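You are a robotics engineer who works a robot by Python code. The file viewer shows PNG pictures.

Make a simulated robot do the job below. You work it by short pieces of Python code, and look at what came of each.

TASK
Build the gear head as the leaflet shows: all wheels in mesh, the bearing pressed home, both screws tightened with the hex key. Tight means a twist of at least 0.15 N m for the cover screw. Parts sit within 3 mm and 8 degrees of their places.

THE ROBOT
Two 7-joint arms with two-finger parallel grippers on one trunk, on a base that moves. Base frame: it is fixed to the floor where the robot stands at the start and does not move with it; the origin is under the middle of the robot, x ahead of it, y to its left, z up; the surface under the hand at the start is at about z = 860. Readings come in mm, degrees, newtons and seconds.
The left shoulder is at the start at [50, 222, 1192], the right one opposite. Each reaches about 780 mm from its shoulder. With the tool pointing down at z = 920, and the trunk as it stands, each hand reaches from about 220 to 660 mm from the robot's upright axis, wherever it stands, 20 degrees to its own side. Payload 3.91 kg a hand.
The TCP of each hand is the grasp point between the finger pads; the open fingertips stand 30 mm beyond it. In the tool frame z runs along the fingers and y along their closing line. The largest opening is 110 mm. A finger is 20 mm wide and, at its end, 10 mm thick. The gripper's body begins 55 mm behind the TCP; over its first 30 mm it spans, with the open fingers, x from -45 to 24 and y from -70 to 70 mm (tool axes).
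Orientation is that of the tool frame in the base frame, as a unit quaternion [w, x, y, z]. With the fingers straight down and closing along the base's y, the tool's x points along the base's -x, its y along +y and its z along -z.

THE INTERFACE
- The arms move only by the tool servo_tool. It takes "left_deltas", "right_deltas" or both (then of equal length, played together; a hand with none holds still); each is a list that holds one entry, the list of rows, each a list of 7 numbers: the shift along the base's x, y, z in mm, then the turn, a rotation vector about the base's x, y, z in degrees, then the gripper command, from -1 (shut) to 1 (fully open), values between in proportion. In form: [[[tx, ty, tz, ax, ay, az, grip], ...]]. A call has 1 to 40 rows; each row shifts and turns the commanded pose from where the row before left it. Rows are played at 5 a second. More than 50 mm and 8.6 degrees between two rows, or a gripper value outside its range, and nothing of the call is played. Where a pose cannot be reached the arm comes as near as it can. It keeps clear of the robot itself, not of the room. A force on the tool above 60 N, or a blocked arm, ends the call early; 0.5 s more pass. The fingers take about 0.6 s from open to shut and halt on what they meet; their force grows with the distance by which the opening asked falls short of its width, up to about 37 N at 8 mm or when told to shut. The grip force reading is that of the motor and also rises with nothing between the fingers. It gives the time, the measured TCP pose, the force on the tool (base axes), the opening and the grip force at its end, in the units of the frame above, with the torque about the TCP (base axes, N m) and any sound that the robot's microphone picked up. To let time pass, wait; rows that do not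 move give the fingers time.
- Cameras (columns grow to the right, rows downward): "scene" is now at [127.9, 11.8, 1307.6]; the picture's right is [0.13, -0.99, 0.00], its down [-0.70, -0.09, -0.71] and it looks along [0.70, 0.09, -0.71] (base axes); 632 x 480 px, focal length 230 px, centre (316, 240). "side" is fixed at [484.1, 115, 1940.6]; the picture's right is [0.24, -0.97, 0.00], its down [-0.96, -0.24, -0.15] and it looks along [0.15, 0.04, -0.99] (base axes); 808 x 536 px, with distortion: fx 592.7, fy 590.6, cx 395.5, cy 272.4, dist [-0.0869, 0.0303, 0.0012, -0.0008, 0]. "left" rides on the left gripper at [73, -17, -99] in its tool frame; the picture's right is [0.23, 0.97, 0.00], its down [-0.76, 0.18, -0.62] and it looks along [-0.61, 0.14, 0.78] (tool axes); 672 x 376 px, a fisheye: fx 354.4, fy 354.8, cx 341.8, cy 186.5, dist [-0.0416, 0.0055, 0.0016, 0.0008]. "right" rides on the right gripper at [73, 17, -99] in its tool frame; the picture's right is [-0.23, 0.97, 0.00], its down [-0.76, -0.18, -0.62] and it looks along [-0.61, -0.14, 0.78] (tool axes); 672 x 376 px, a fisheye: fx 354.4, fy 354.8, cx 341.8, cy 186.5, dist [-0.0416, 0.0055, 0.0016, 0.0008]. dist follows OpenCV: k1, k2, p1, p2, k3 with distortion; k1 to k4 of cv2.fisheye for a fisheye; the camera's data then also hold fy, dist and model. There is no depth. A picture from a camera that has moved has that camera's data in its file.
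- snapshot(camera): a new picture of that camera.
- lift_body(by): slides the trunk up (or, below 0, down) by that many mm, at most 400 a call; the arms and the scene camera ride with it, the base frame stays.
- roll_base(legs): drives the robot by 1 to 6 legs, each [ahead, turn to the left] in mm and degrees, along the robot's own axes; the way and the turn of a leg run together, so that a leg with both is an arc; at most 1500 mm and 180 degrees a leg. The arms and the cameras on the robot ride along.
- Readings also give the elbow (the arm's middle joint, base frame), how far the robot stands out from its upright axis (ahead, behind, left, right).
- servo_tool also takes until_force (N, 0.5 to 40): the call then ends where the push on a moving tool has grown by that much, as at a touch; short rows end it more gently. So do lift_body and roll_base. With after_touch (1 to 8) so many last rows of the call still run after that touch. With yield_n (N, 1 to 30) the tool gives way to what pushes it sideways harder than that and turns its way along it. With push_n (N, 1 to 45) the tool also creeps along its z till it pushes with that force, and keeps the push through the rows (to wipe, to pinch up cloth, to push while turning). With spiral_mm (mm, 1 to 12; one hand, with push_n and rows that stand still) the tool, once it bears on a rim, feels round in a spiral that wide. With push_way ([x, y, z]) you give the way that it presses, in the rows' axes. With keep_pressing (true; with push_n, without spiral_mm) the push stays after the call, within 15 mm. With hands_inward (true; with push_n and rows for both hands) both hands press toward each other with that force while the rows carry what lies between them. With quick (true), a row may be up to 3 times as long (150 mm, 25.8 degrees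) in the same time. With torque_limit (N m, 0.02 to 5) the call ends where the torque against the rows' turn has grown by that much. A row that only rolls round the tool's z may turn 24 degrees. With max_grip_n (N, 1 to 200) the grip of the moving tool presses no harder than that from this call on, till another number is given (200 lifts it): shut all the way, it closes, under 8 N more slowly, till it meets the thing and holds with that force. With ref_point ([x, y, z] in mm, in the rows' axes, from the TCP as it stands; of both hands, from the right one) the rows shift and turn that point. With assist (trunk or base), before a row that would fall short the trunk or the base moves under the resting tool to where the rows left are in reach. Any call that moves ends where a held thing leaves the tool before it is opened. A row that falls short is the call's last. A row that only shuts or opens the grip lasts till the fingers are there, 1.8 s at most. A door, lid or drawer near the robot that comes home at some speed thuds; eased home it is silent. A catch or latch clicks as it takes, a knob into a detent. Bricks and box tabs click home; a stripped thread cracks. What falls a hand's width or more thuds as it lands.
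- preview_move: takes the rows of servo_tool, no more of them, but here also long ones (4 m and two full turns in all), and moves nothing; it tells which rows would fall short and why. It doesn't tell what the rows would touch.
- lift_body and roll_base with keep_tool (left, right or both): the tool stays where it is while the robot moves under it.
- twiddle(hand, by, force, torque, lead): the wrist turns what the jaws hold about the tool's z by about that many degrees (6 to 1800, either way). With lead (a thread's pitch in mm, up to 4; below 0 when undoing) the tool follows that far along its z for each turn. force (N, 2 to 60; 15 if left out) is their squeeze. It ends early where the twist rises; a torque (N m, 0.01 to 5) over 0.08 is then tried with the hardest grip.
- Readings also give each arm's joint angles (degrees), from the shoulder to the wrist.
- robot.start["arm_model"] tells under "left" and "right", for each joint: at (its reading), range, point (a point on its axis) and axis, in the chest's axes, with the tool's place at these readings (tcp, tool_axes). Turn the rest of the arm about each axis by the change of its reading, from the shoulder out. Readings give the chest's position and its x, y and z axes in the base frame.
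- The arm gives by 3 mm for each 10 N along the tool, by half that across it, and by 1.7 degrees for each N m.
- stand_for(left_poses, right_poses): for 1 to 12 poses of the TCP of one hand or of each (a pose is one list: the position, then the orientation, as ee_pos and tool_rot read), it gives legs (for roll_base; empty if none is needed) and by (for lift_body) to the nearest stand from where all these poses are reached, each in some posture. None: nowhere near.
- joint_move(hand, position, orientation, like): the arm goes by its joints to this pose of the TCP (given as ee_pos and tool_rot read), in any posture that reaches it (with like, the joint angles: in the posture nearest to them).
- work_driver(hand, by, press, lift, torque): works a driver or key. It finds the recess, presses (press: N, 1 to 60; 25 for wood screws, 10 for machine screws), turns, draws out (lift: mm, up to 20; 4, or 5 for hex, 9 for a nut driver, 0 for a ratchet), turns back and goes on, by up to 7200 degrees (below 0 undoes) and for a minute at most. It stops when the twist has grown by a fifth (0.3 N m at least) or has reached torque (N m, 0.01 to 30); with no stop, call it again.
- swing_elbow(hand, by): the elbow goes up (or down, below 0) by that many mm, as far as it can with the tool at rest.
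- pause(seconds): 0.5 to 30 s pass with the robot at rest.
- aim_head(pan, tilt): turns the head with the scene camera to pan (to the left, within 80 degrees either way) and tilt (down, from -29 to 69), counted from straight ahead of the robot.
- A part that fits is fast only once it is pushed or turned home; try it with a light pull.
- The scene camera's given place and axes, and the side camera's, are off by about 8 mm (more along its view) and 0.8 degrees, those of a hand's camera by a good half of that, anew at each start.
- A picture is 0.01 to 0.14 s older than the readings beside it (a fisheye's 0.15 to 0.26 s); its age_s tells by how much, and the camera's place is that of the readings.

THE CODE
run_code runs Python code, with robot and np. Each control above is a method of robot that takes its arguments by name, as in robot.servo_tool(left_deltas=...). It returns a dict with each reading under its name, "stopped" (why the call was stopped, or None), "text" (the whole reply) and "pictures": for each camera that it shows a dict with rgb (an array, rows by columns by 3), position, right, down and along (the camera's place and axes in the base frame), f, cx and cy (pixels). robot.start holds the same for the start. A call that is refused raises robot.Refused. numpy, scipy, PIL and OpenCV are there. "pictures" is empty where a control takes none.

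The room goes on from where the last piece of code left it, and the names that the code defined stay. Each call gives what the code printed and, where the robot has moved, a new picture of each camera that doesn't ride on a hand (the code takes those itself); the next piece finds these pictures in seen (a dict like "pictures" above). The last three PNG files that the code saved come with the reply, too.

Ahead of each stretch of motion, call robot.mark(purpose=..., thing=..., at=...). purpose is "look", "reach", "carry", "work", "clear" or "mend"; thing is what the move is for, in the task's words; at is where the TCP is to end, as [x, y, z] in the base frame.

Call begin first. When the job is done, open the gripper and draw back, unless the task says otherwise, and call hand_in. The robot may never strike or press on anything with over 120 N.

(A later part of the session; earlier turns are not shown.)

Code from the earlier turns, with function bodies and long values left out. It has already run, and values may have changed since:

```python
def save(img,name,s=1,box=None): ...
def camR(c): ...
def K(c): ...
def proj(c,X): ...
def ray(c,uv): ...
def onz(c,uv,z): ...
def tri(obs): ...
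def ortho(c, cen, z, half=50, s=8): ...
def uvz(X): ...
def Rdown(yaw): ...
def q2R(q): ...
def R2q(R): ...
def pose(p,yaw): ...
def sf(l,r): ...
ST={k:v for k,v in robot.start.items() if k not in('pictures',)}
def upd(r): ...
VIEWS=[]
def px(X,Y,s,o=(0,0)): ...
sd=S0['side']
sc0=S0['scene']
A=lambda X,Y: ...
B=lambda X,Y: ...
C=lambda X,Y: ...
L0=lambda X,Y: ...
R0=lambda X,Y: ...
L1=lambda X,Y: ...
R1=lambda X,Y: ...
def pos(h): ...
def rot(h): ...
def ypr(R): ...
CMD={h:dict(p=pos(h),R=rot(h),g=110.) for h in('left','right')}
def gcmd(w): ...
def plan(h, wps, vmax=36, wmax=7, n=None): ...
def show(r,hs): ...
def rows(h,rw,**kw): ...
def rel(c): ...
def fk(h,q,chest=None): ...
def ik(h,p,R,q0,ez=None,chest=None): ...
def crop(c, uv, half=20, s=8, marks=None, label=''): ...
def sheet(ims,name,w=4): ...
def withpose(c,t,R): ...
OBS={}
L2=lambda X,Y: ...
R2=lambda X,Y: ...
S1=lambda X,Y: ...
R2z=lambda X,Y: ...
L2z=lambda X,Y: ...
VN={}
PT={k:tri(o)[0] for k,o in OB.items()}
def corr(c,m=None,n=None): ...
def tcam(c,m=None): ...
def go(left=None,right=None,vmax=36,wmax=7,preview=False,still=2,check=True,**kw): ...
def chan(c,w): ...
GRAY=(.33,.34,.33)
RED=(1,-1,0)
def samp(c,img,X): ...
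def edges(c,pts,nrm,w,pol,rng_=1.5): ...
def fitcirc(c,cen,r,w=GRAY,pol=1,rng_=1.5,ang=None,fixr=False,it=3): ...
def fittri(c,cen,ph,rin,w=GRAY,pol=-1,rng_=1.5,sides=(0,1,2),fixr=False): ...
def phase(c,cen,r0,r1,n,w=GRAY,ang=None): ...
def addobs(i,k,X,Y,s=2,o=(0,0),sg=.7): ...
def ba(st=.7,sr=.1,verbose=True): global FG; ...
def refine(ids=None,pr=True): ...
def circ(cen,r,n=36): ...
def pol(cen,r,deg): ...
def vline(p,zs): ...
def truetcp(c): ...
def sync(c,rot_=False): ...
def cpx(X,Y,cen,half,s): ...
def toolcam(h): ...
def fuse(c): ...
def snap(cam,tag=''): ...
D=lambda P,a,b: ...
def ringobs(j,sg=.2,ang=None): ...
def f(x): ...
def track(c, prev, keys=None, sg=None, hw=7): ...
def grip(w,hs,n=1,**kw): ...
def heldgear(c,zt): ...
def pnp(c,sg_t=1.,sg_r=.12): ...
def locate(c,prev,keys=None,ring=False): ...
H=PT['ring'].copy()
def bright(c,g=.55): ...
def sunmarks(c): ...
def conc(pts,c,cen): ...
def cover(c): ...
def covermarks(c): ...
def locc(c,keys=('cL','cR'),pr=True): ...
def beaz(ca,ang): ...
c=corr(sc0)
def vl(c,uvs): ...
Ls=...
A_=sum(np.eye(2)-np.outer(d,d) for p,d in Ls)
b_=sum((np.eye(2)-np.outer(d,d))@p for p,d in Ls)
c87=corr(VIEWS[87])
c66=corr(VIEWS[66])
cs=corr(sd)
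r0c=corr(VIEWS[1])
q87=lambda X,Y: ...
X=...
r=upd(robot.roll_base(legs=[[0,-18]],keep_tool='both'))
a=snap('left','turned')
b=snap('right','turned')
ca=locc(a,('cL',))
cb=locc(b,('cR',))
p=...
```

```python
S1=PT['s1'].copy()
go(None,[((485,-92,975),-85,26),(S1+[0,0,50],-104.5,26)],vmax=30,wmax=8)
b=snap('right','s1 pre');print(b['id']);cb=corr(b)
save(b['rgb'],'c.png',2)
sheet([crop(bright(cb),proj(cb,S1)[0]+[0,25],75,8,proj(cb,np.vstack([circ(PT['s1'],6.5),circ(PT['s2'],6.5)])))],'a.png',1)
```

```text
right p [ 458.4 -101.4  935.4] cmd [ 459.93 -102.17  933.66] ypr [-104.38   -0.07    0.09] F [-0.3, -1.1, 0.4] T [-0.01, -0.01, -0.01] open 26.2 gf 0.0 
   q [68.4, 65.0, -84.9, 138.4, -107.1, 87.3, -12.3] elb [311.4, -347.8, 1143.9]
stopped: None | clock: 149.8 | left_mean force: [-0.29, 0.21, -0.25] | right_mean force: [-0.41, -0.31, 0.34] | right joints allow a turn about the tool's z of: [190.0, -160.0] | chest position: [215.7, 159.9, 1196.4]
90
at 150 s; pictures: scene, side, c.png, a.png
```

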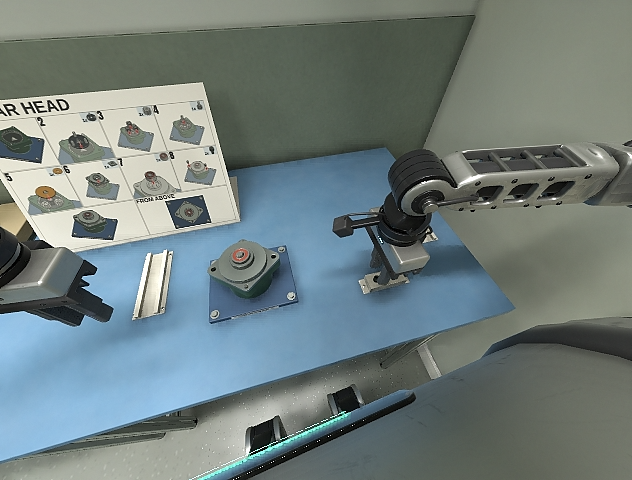

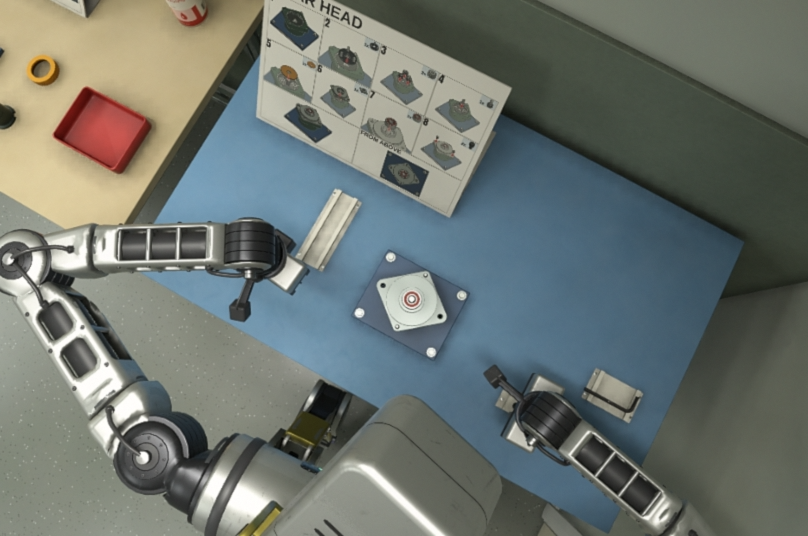

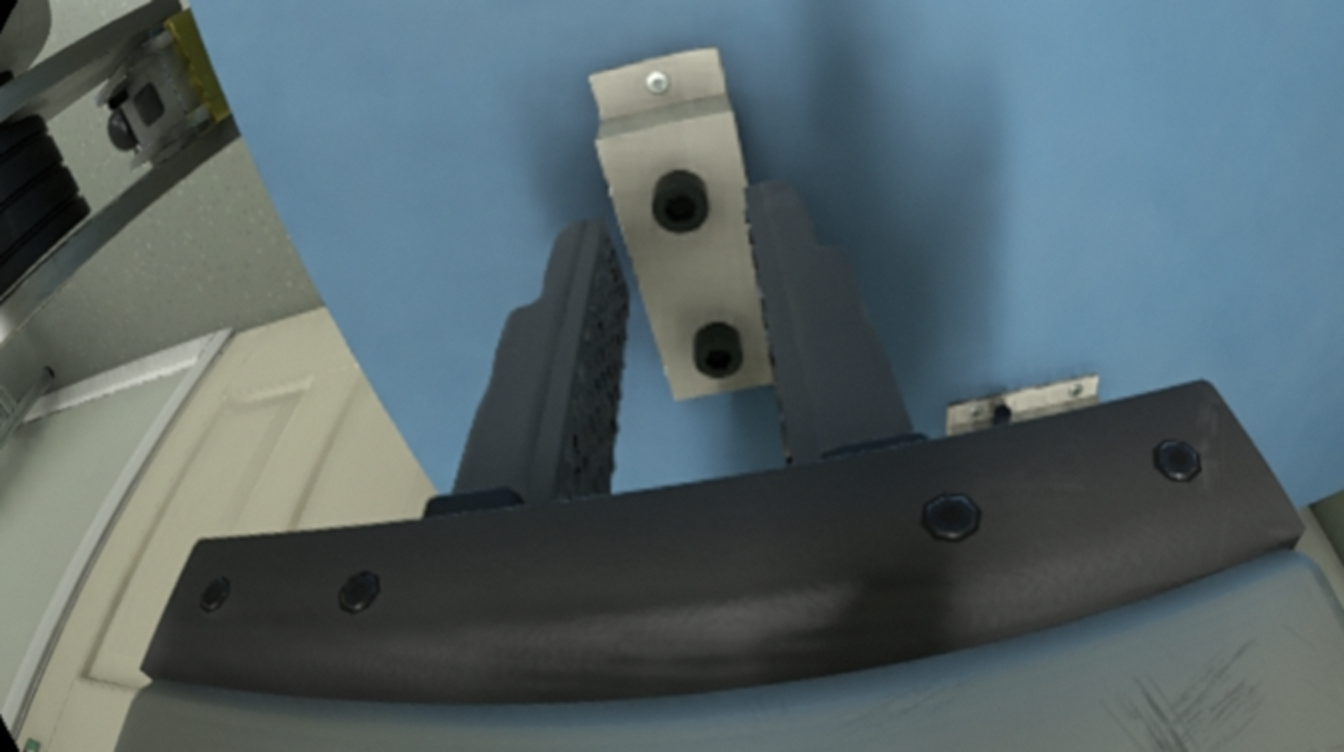

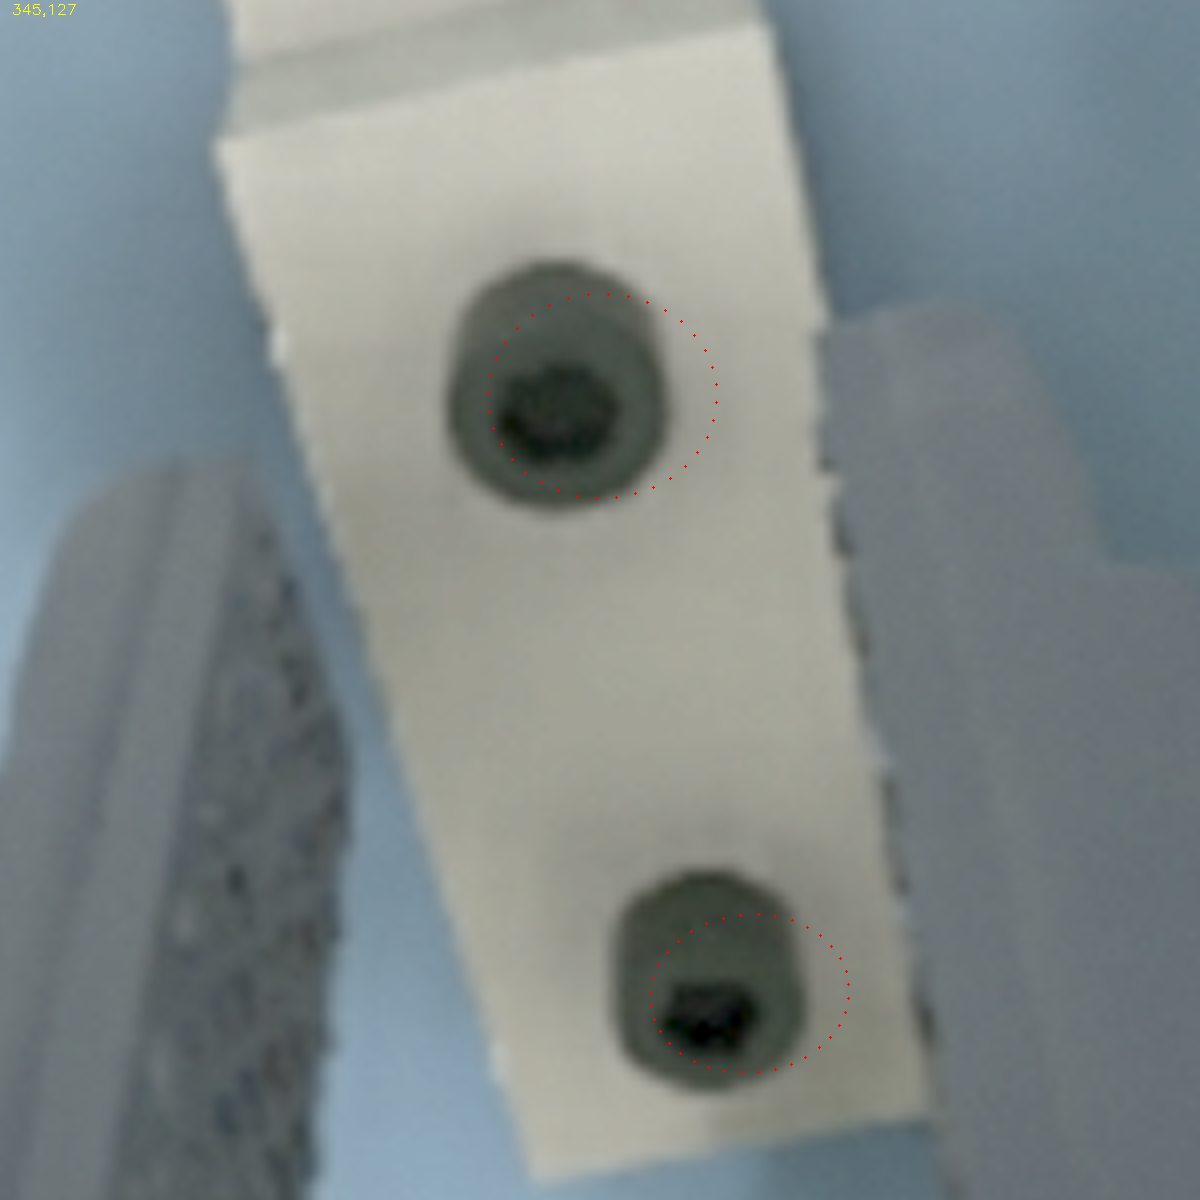

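```python
q90=lambda X,Y:(cb,cpx(X,Y,(345,127),75,8));l0c=corr(VIEWS[0]);c38=corr(VIEWS[38]);s0c=corr(sc0)
for nm,o in dict(nl=[q90(216,143),(cs,px(137,1340,6,(480,185))),(r0c,px(758,864-752,2)),(l0c,px(267,202,2)),(c38,px(58,91,2))],
 fl=[q90(769,24),(cs,px(192,1250,6,(480,185))),(r0c,px(758,920-752,2)),(l0c,px(264,236,2)),(c38,px(74,165,2))],
 nr=[q90(537,1184),(r0c,px(616,861-752,2)),(l0c,px(184,170,2))],
 s1=[q90(558,413),(cs,OBS[(7,'s1')][0]),(r0c,OBS[(1,'s1')][0]),(c38,OBS[(38,'s1')][0]),(l0c,OBS[(0,'s1')][0])]).items():
    X,res=tri(o);print(nm,X,uvz(X),np.round(res,1).tolist())
for z in(880,883,886):
    A1=onz(*q90(558,413),z)[0];A2=onz(*q90(710,1017),z)[0];print(z,A1,A2,np.linalg.norm(A1-A2),fitcirc(cb,A1,6.5,GRAY,1,1,ang=np.arange(160,330,4)))
    print('  bottom',[(h,np.linalg.norm((onz(*q90(558,259),z-h)[0]-A1)[:2]).round(2)) for h in(7,8,9)])
print(truetcp(b)[0])
```

```text
nl [448.46 -80.76 875.37] [454.27  35.69 875.37] [[4.5, -1.7], [-0.4, 0.7], [1.3, 0.6], [0.2, -1.6], [-1.5, 1.7]]
fl [479.41 -88.07 877.18] [486.07  36.47 877.18] [[3.4, -1.8], [-1.4, -0.5], [-0.0, -0.9], [-1.5, -0.7], [-0.3, 0.7]]
nr [ 427.79 -156.7   881.36] [453.55 -43.02 881.36] [[1.1, 3.0], [0.6, 0.9], [0.9, -0.9]]
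s1 [ 459.33 -101.46  884.58] [470.04  18.42 884.58] [[3.6, -1.8], [-0.1, 0.1], [0.9, -0.4], [-0.6, -0.3], [-0.6, -0.5]]
880 [ 456.46 -103.46  880.  ] [ 444.91 -147.76  880.  ] 45.78688926006617 (array([ 456.46, -103.36,  880.  ]), 6.66, 0.063, 43)
  bottom [(7, np.float64(6.97)), (8, np.float64(6.55)), (9, np.float64(6.14))]
883 [ 457.11 -102.18  883.  ] [ 445.79 -145.6   883.  ] 44.87274927893726 (array([ 457.11, -102.08,  883.  ]), 6.52, 0.062, 43)
  bottom [(7, np.float64(6.77)), (8, np.float64(6.36)), (9, np.float64(5.94))]
886 [ 457.76 -100.9   886.  ] [ 446.67 -143.44  886.  ] 43.95860929780832 (array([ 457.76, -100.81,  886.  ]), 6.39, 0.061, 43)
  bottom [(7, np.float64(6.57)), (8, np.float64(6.16)), (9, np.float64(5.75))]
[458.97 -99.94 935.64]
at 150 s; pictures: none, as the robot has not moved
```

```python
sync(b,True)
go(None,[((457.3,-101.7,909),-104.5,22)],vmax=10,still=1)
grip(0,['right'],max_grip_n=200)
assert 10<ST['right_opening']<14
b0=snap('right','s1 gripped');print(truetcp(b0)[0])
robot.mark(purpose='carry',thing='cover screw',at=[575,67,978])
p=CMD['right']['p']
go(None,[(p+[0,0,40],None,None)],vmax=9)
b=snap('right','s1 lifted');s=snap('scene');a=snap('left');print(b['id'])
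cs_=corr(s);ca=corr(a);X=pos('right')-[0,0,35]
sheet([crop(bright(b0),(342,120),40,8),crop(bright(b),(342,120),40,8),crop(cs_,proj(cs_,X)[0],20,16)],'a.png',3)
```

```text
sync right true [458.97 -99.94 935.64] [-104.43   -0.09    0.14] cmd was [ 459.93 -102.17  933.66] [-104.5    0.     0. ]
right p [ 459.3 -103.8  909.1] cmd [ 457.3 -101.7  909. ] ypr [-104.54   -0.14    0.18] F [0.7, -2.7, 9.8] T [0.08, 0.11, -0.01] open 22.7 gf 0.0 
   q [64.7, 65.0, -87.1, 136.5, -112.2, 84.1, -13.1] elb [310.3, -348.0, 1134.8]
stopped: None | clock: 151.1 | right joints allow a turn about the tool's z of: [190.0, -160.0] | chest position: [215.4, 160.0, 1196.6]
right p [ 458.8 -103.5  909.3] cmd [ 457.3 -101.7  909. ] ypr [-104.54   -0.09   -0.07] F [-0.7, -1.0, 9.4] T [0.02, -0.02, -0.01] open 11.9 gf 36.9 
   q [64.8, 65.1, -87.0, 136.4, -111.7, 84.0, -13.4] elb [310.3, -348.0, 1134.8]
stopped: None | clock: 151.7 | left_mean force: [0.06, 0.17, -0.11] | right_mean force: [-0.02, -1.57, 9.38] | right joints allow a turn about the tool's z of: [190.0, -160.0] | chest position: [215.3, 160.1, 1196.5]
[ 458.68 -102.64  909.7 ]
right p [ 458.5 -102.4  947.1] cmd [ 457.3 -101.7  949. ] ypr [-104.63   -0.04   -0.32] F [-0.2, 0.3, -0.2] T [-0.02, 0.0, -0.01] open 11.9 gf 36.8 
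   q [69.1, 65.7, -82.8, 138.9, -104.3, 88.7, -12.7] elb [311.0, -350.2, 1148.9]
stopped: None | clock: 153.6 | left_mean force: [-0.43, -0.24, -0.2] | right_mean force: [0.12, 0.39, 0.19] | right joints allow a turn about the tool's z of: [180.0, -160.0] | chest position: [215.7, 159.9, 1196.4]
92
at 154 s; pictures: scene, side, a.png
```

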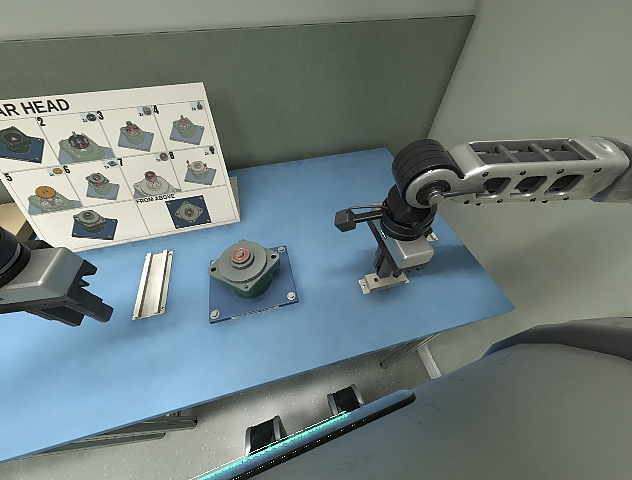

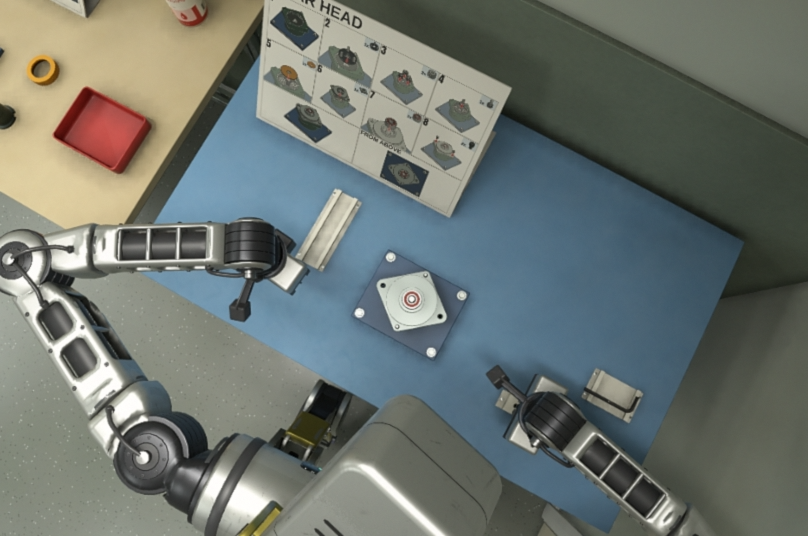

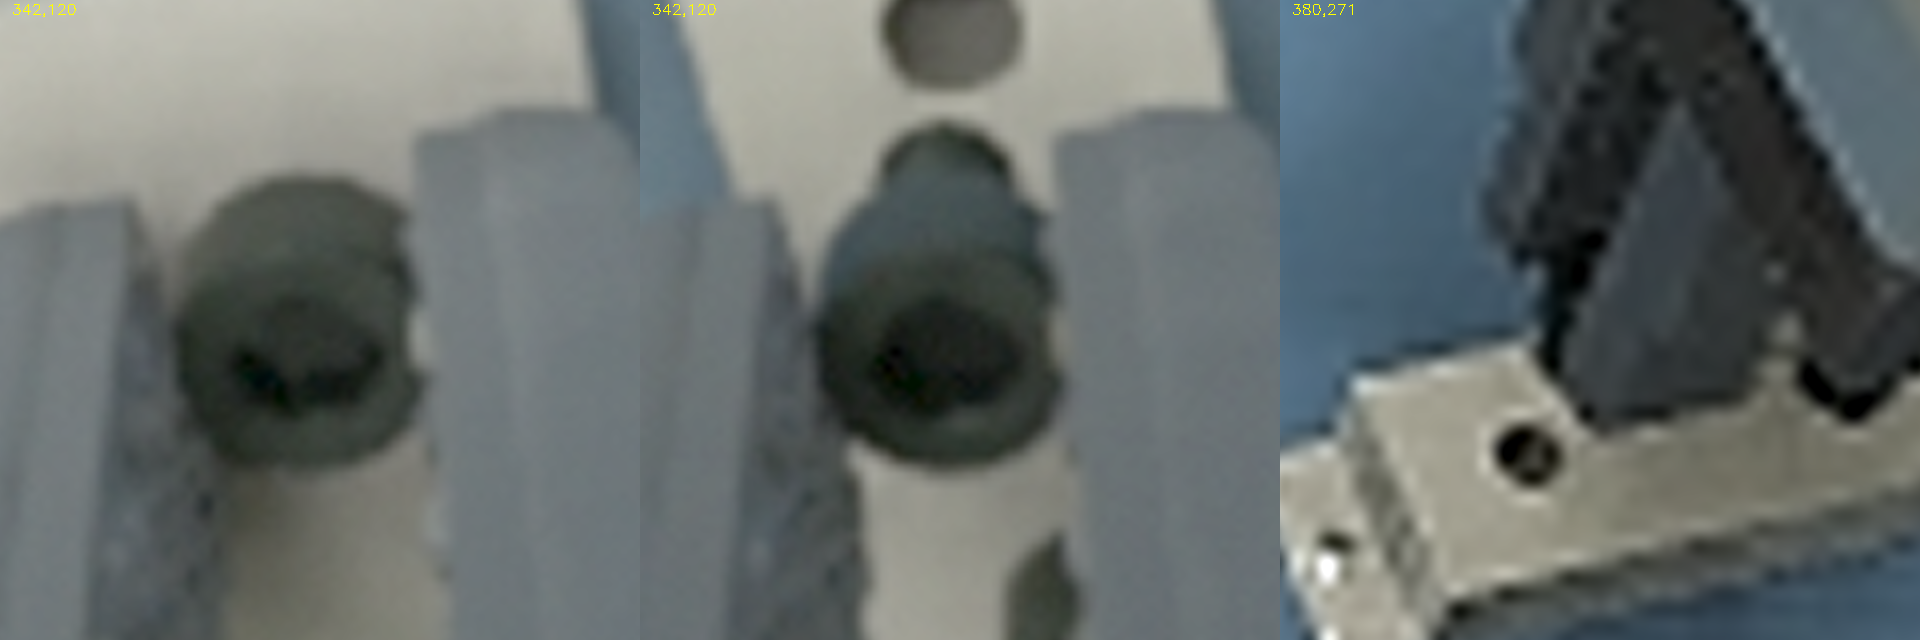

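```python
ct=tcam(b);q=lambda X,Y:cpx(X,Y,(342,120),40,8)
print(onz(ct,q(303,358),23.5),onz(ct,q(303,469),23.5),onz(ct,q(305,175),31.5),[(z,onz(ct,q(305,121),z)[0].round(2)) for z in(41.5,43.5,45.5,47.5)])
sync(b,True)
tg=np.array([*PT['cR'][:2],988.])
go(None,[((490,-55,1000),None,None),(tg+[-12,-22,22],None,None),(tg+[0,0,12],None,None),(tg,None,None)],vmax=26)
b=snap('right','s1 over');s=snap('scene');a=snap('left');print(b['id'])
cs_=corr(s);ca=locc(a,('cL',));cb=corr(b);X=pos('right')-[0,0,40]
sheet([crop(bright(cb),(342,100),80,4,proj(cb,circ(PT['cR'],4.5,16))),crop(bright(ca),proj(ca,X)[0],32,10),crop(cs_,proj(cs_,X)[0],20,16)],'a.png',3)
save(b['rgb'],'c.png',2)
```

```text
[[ 2.27 -0.25 23.5 ]] [[-3.76 -1.65 23.5 ]] [[ 7.99  1.19 31.5 ]] [(41.5, array([ 6.48,  0.86, 41.5 ])), (43.5, array([ 5.61,  0.67, 43.5 ])), (45.5, array([ 4.73,  0.47, 45.5 ])), (47.5, array([ 3.86,  0.27, 47.5 ]))]
sync right true [ 458.82 -101.24  946.73] [-104.56    0.02   -0.27] cmd was [ 457.3 -101.7  949. ] [-104.5    0.     0. ]
right p [574.3  64.4 988.5] cmd [575.26  67.46 988.  ] ypr [-104.63   -0.04   -0.32] F [-0.6, 0.6, -0.1] T [0.01, 0.01, -0.02] open 11.9 gf 36.8 
   q [79.4, 22.0, -82.4, 108.8, -97.9, 96.5, 0.2] elb [485.2, -207.9, 1149.3]
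stopped: None | clock: 156.5 | left_mean force: [-0.15, -0.09, -0.02] | right_mean force: [-0.36, -0.08, 0.25] | right joints allow a turn about the tool's z of: [170.0, -170.0] | chest position: [216.4, 159.8, 1197.0]
95
cL (array([602.76, 174.07, 934.5 ]), 4.48, 0.11, 60) 
true tcp [ 579.67  338.77 1001.33] [-20.17   0.29   0.19] [ 0.32  0.17  0.01  0.01 -0.01  0.02]
at 157 s; pictures: scene, side, a.png, c.png
```

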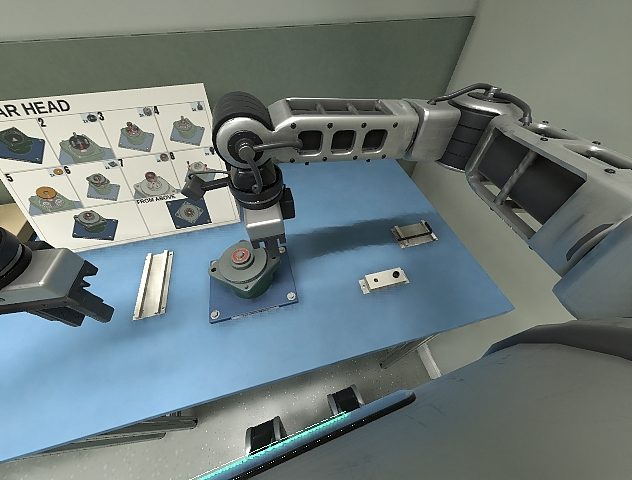

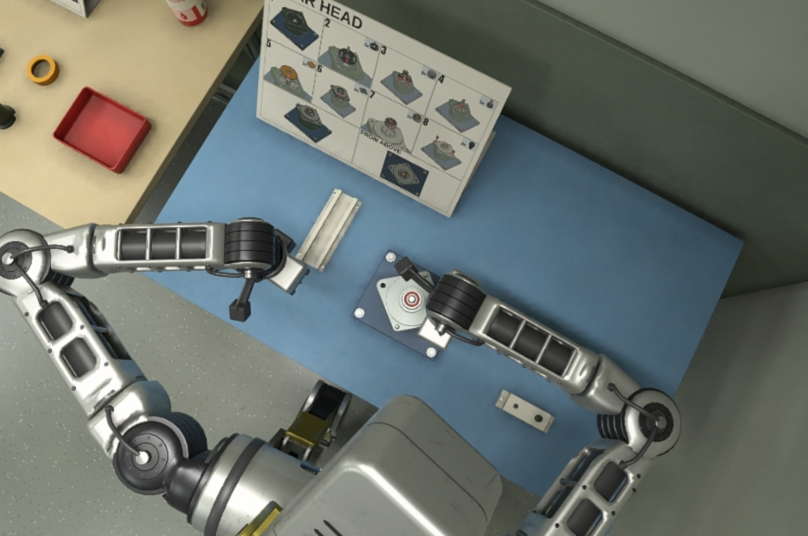

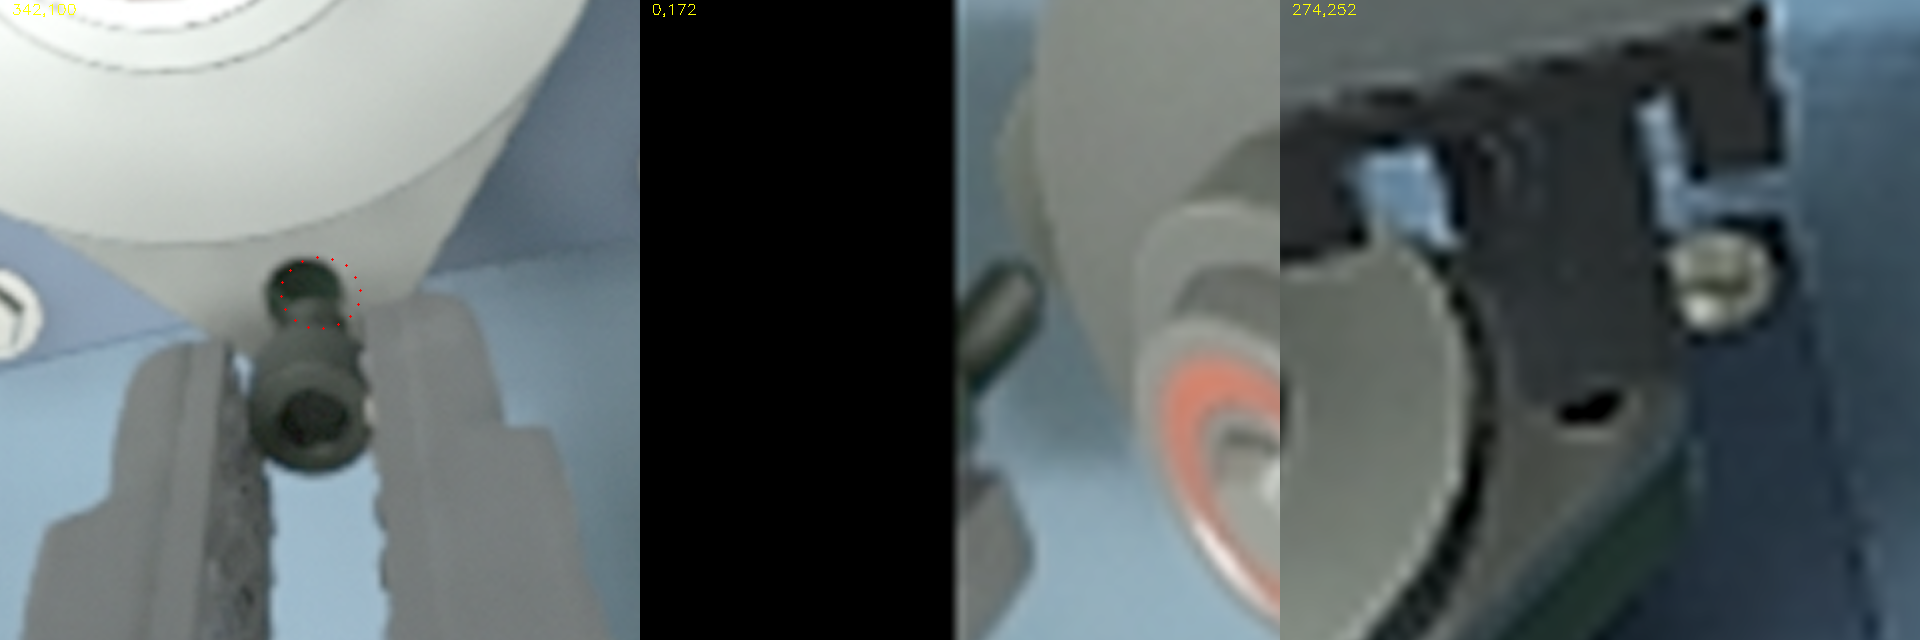

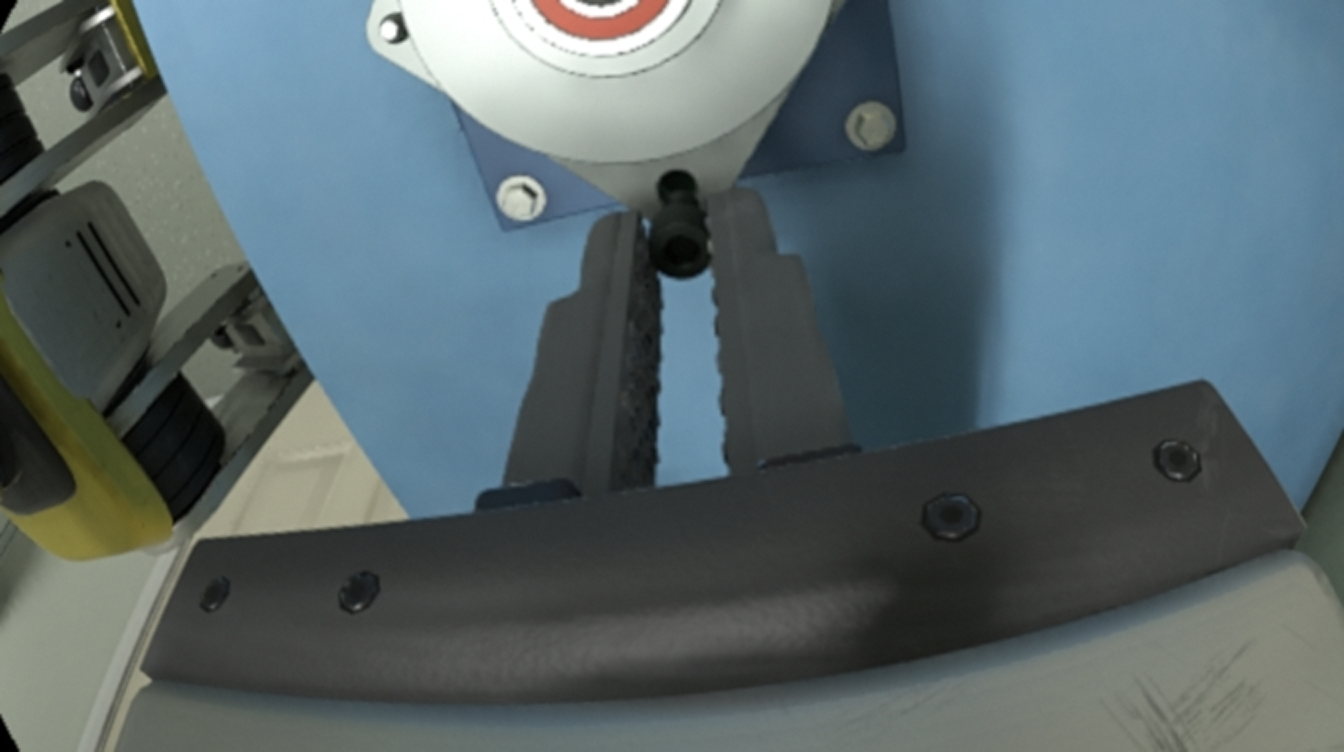

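```python
for k,X,Y in[('dF',390,29),('bFR',519,202),('bBR',876,128)]: addobs(95,k,X,Y,sg=.7)
pnp.__defaults__=(1.5,.12)
OBS[(95,'cR')]=(proj(cb,fitcirc(cb,onz(cb,cpx(304,293,(342,100),80,4),934.5)[0],4.5,GRAY,1,1.5,ang=np.arange(-20,190,4),fixr=True)[0])[0],.25)
pnp(b);cb=corr(b);print(VN[95],{k:(proj(cb,PT[k])[0]-OBS[(j,k)][0]).round(1).tolist() for j,k in OBS if j==95});p,R=truetcp(b);print(p,ypr(R))
print('dome',fitcirc(cb,[*H[:2],946.5],42.4,GRAY,-1,1,ang=np.arange(200,320,3),fixr=True),fitcirc(cb,[*H[:2],961.5],12.5,RED,-1,1,ang=np.arange(200,300,3),fixr=True))
ims=[]
for zt in(22,23.5,25):
    Xt=(onz(ct,q(303,358),zt)[0]+onz(ct,q(303,469),zt)[0]+[6.33,1.46,0])/2;X=p+R.apply(Xt);print(zt,Xt,X)
    ims.append(crop(bright(ca),(12,175),20,15,proj(ca,np.vstack([vline(X,X[2]-np.arange(8,25,2)),circ(X-[0,0,20],4,16)])),str(zt)))
sheet(ims,'a.png',3);print(PT['cR'])
```

```text
[ 1.45 -1.02 -0.53 -0.    0.03  0.08] {'dF': [-1.0, 0.4], 'bFR': [0.7, 0.3], 'bBR': [-1.4, 0.3], 'cR': [0.2, -0.1]}
[575.82  64.79 987.84] [-104.51   -0.01   -0.26]
dome (array([589.05, 120.72, 946.5 ]), 42.4, 0.07, 40) (array([588.91, 120.56, 961.5 ]), 12.5, 0.027, 34)
22 [ 3.27 -0.03 22.  ] [576.51  67.98 965.84]
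23.5 [ 2.42 -0.22 23.5 ] [576.1   67.21 964.35]
25 [ 1.57 -0.42 25.  ] [575.7   66.44 962.85]
[575.26  67.46 934.5 ]
at 157 s; pictures: a.png
```

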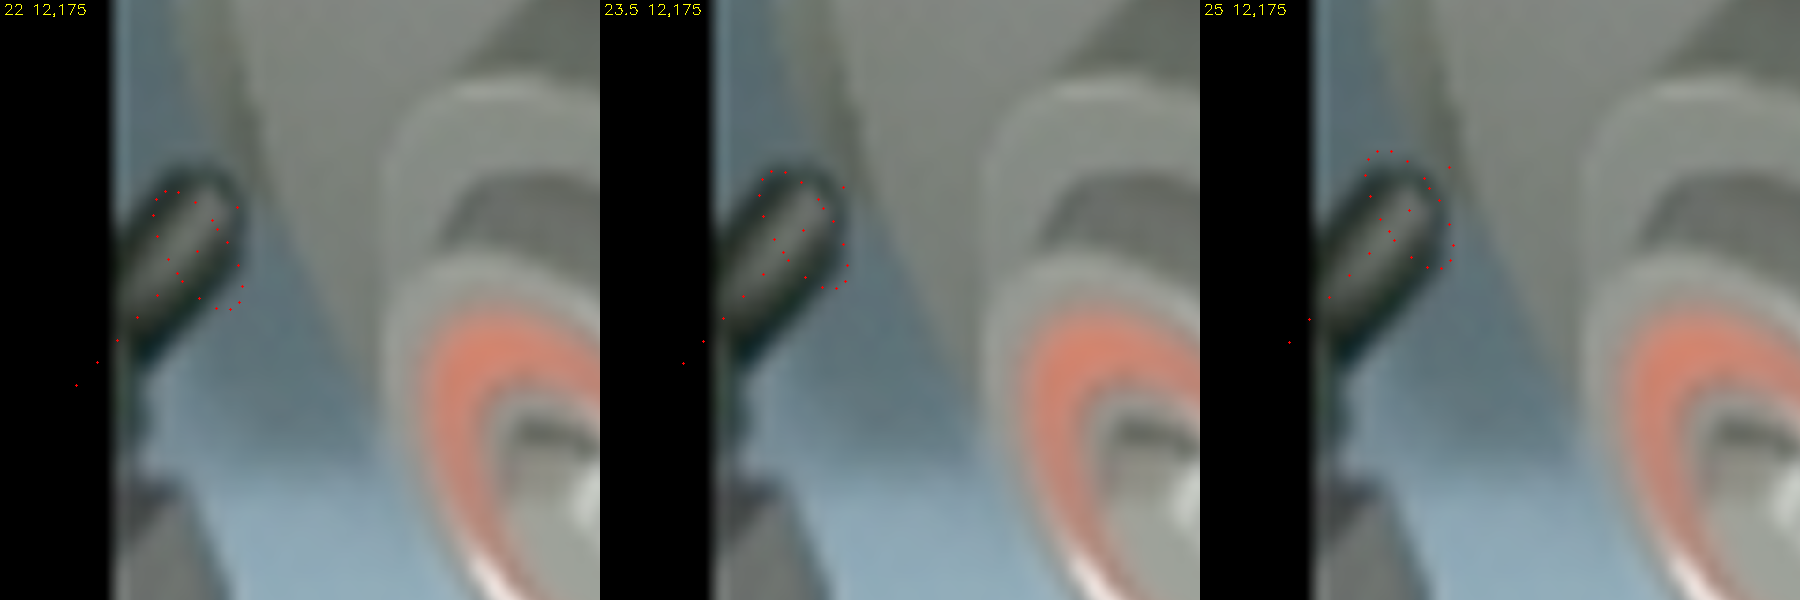

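```python
SCT=np.array([2.0,-.3,24.3]);sync(b,True)
def screwerr(c,k):
    p,R=truetcp(c);X=p+R.apply(SCT+[0,0,15]);e=(PT[k]-X)[:2];print('screw',X,'err',e);return e
e=screwerr(b,'cR');ref=CMD['right']['R'].apply(SCT).tolist()
rows('right',[[e[0]*.5,e[1]*.5,-2,0,0,5],[e[0]*.4,e[1]*.4,-2.5,0,0,6],[0,0,-2,0,0,4],[0]*6,[0]*6],ref_point=ref)
def locdome(c,ang,ang2):
    PT['dome']=np.array([*H[:2],946.5]);PT['red']=np.array([588.9,120.6,961.5])
    for it in range(2):
        cc=corr(c)
        o=fitcirc(cc,PT['dome'],42.4,GRAY,-1,2.5 if it==0 else 1,ang=ang,fixr=True);OBS[(c['id'],'dome')]=(proj(cc,o[0])[0],.3)
        pnp(c)
    print(o);return corr(c)
b=snap('right');VN[b['id']]=VN[95].copy();cb=locate(b,95,['dF','bFR','bBR']);e=screwerr(b,'cR')
print('dome',fitcirc(cb,[*H[:2],946.5],42.4,GRAY,-1,1,ang=np.arange(200,320,3),fixr=True))
sheet([crop(bright(cb),(342,100),80,6,proj(cb,circ(PT['cR'],4.5,16)))],'a.png',1)
```

```text
sync right true [575.82  64.79 987.84] [-104.51   -0.01   -0.26] cmd was [575.26  67.46 988.  ] [-104.56    0.02   -0.27]
screw [575.85  66.84 948.55] err [-0.59  0.61]
right p [575.8  64.8 982.2] cmd [575.29  65.35 981.34] ypr [-89.51   0.    -0.32] F [1.0, -0.4, 0.5] T [-0.02, 0.02, 0.0] open 11.9 gf 37.3 
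   q [79.4, 22.0, -83.6, 108.5, -98.3, 95.4, -15.1] elb [485.2, -207.9, 1149.3]
stopped: None | clock: 157.6 | left_mean force: [-0.05, -0.27, 0.04] | right_mean force: [0.38, 0.32, -0.33] | right joints allow a turn about the tool's z of: [190.0, -150.0] | chest position: [216.5, 159.8, 1197.0]
tracked ['bFR']
{'bFR': [0.3, 0.0]} [ 2.08 -0.86 -0.37 -0.02 -0.04  0.02]
true tcp [577.03  64.94 981.82] [-89.47   0.    -0.29]
screw [576.51  66.94 942.52] err [-1.25  0.52]
dome (array([589.23, 120.67, 946.5 ]), 42.4, 0.09, 40)
at 158 s; pictures: scene, side, a.png
```

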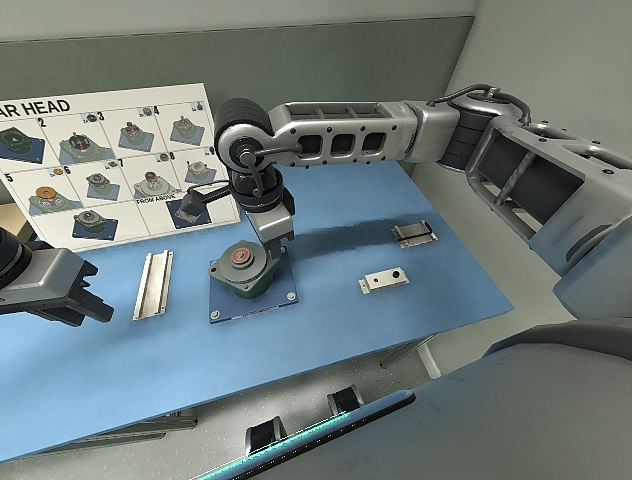

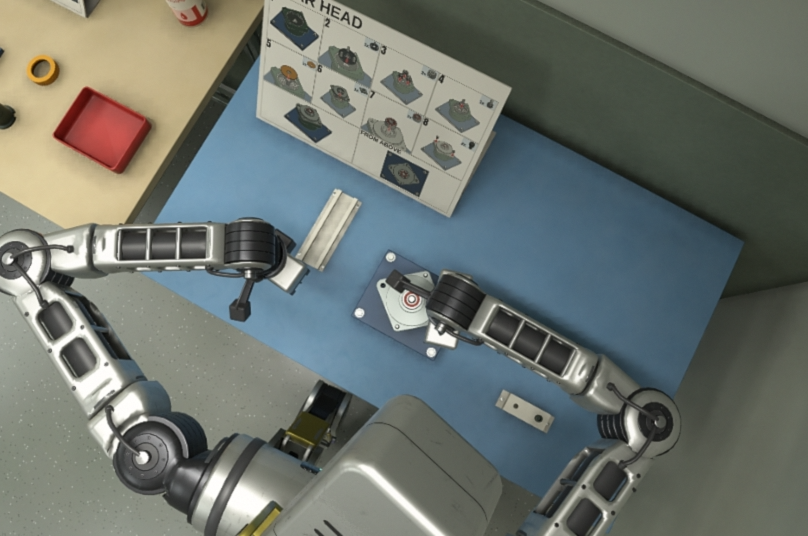

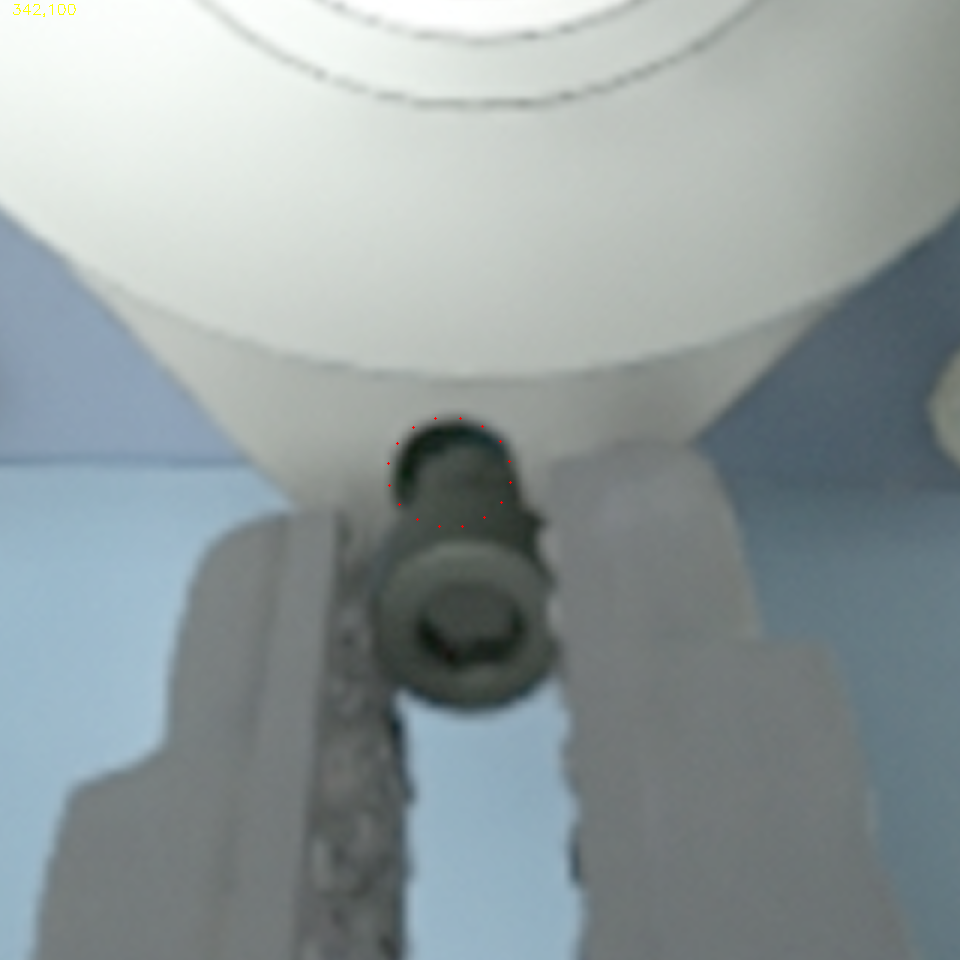

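```python
sync(b,True);vprev=b['id']
rows('right',[[-.8,.4,-1,0,0,0]]+[[0,0,-1.1,0,0,0]]*12+[[0]*6]*2,until_force=5)
b=snap('right');VN[b['id']]=VN[vprev].copy();track(b,vprev);cb=locdome(b,np.arange(200,320,3),None);print(truetcp(b)[0]);e=screwerr(b,'cR')
sheet([crop(bright(cb),(342,100),80,6,proj(cb,circ(PT['cR'],4.5,16)))],'a.png',1)
```

```text
sync right true [577.03  64.94 981.82] [-89.47   0.    -0.29] cmd was [575.29  65.35 981.34] [-89.51  -0.01  -0.26]
right p [575.   66.1 972.8] cmd [575.   66.1 972.8] ypr [-89.6    0.    -0.16] F [0.5, 0.0, 0.2] T [0.0, -0.05, -0.04] open 11.9 gf 36.6 
   q [78.6, 21.9, -84.4, 108.5, -99.6, 94.6, -14.8] elb [485.2, -207.7, 1146.9]
stopped: stopped in row 10 (right hand): the force on the tool changed by as much as was asked; the commanded pose now lies on the row's line, as far along as the tool got | clock: 160.0 | right joints allow a turn about the tool's z of: [190.0, -150.0] | chest position: [216.5, 159.8, 1196.9] | stopped in row 10 (right hand): the force on the tool changed by as much as was asked; the commanded pose now lies on the row's line, as far along as the tool got
tracked ['bFR']
(array([589.04, 120.7 , 946.5 ]), 42.4, 0.078, 40)
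[575.73  66.07 972.86]
screw [575.38  68.05 933.56] err [-0.12 -0.6 ]
at 160 s; pictures: scene, side, a.png
```

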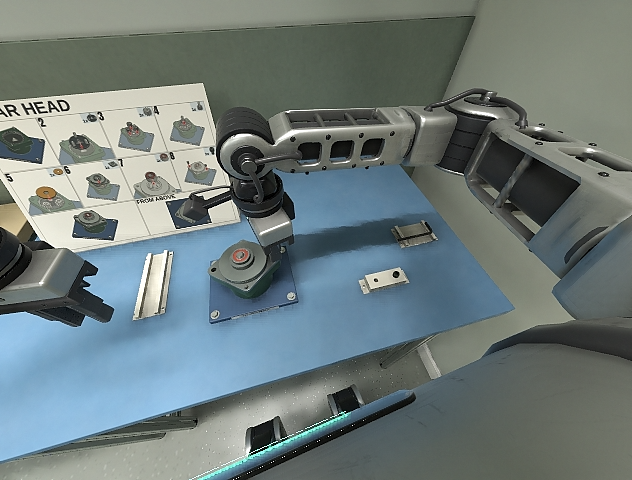

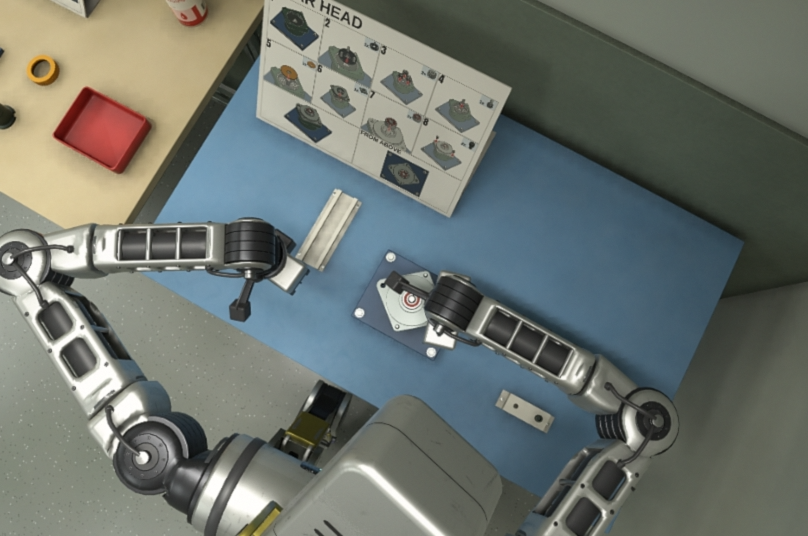

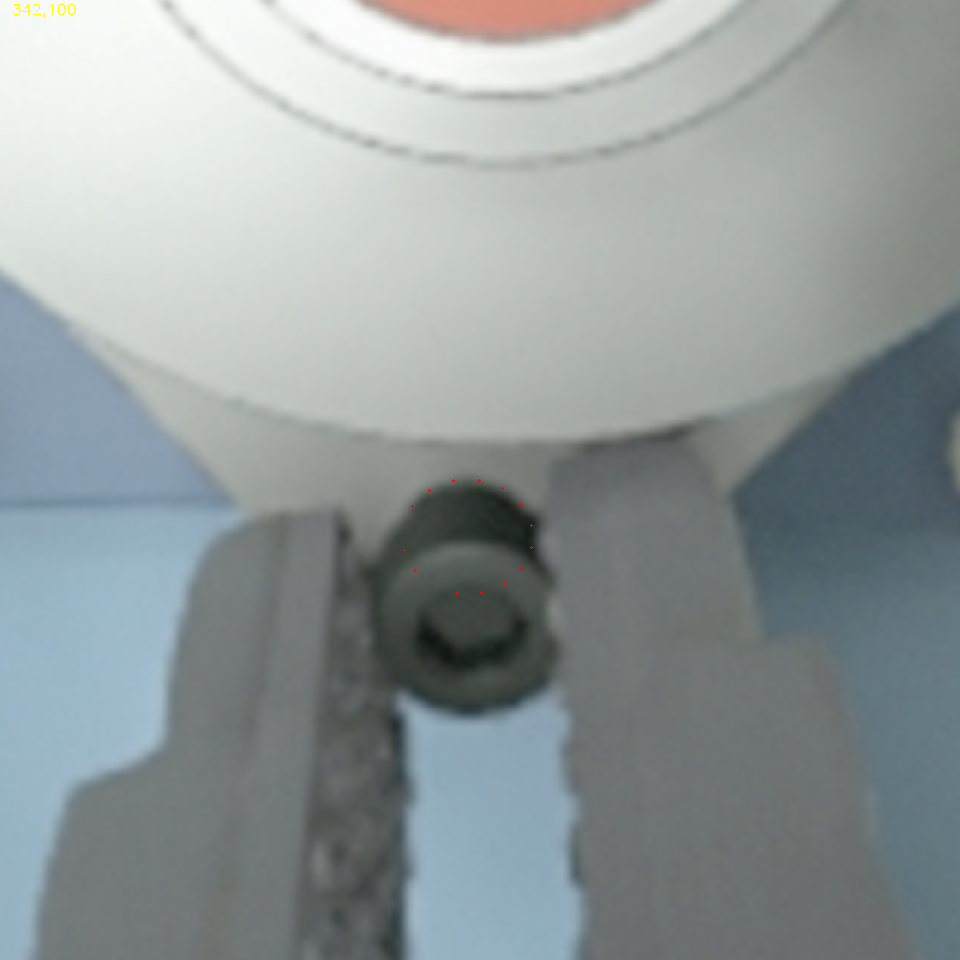

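```python
sync(b,True);ref=CMD['right']['R'].apply(SCT).tolist()
robot.mark(purpose='work',thing='cover screw',at=[575,66,972])
rows('right',[[0,0,-1,0,0,-4],[0,0,0,0,0,-8],[0,0,0,0,0,-8],[0,0,0,0,0,-8],[0,0,0,0,0,-5],[0]*6,[0]*6],ref_point=ref,torque_limit=.15)
rows('right',[[0,0,1,0,0,0]]*3+[[0]*6]*3)
```

```text
sync right true [575.73  66.07 972.86] [-89.49  -0.03  -0.04] cmd was [575.   66.1 972.8] [-89.6    0.    -0.16]
right p [574.6  66.8 972.3] cmd [575.73  66.07 971.86] ypr [-122.61   -0.1    -0.06] F [-0.2, 0.5, 1.8] T [0.01, -0.03, 0.02] open 11.9 gf 36.9 
   q [76.9, 21.7, -82.7, 108.7, -100.7, 96.2, 18.2] elb [484.7, -205.2, 1135.8]
stopped: None | clock: 161.5 | left_mean force: [0.23, -0.14, -0.28] | right_mean force: [0.18, 0.37, 2.79] | right joints allow a turn about the tool's z of: [160.0, -190.0] | chest position: [216.4, 159.8, 1197.0]
right p [574.6  66.8 972.3] cmd [575.73  66.07 974.86] ypr [-122.51   -0.1    -0.06] F [0.0, 0.8, -6.1] T [0.01, -0.04, -0.02] open 11.9 gf 37.0 
   q [77.0, 21.7, -82.7, 108.7, -100.6, 96.2, 18.1] elb [483.4, -207.5, 1139.6]
stopped: None | clock: 162.8 | left_mean force: [-0.04, -0.17, -0.15] | right_mean force: [0.26, 0.9, -5.24] | right joints allow a turn about the tool's z of: [160.0, -190.0] | chest position: [216.8, 159.7, 1196.9]
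at 163 s; pictures: scene, side
```

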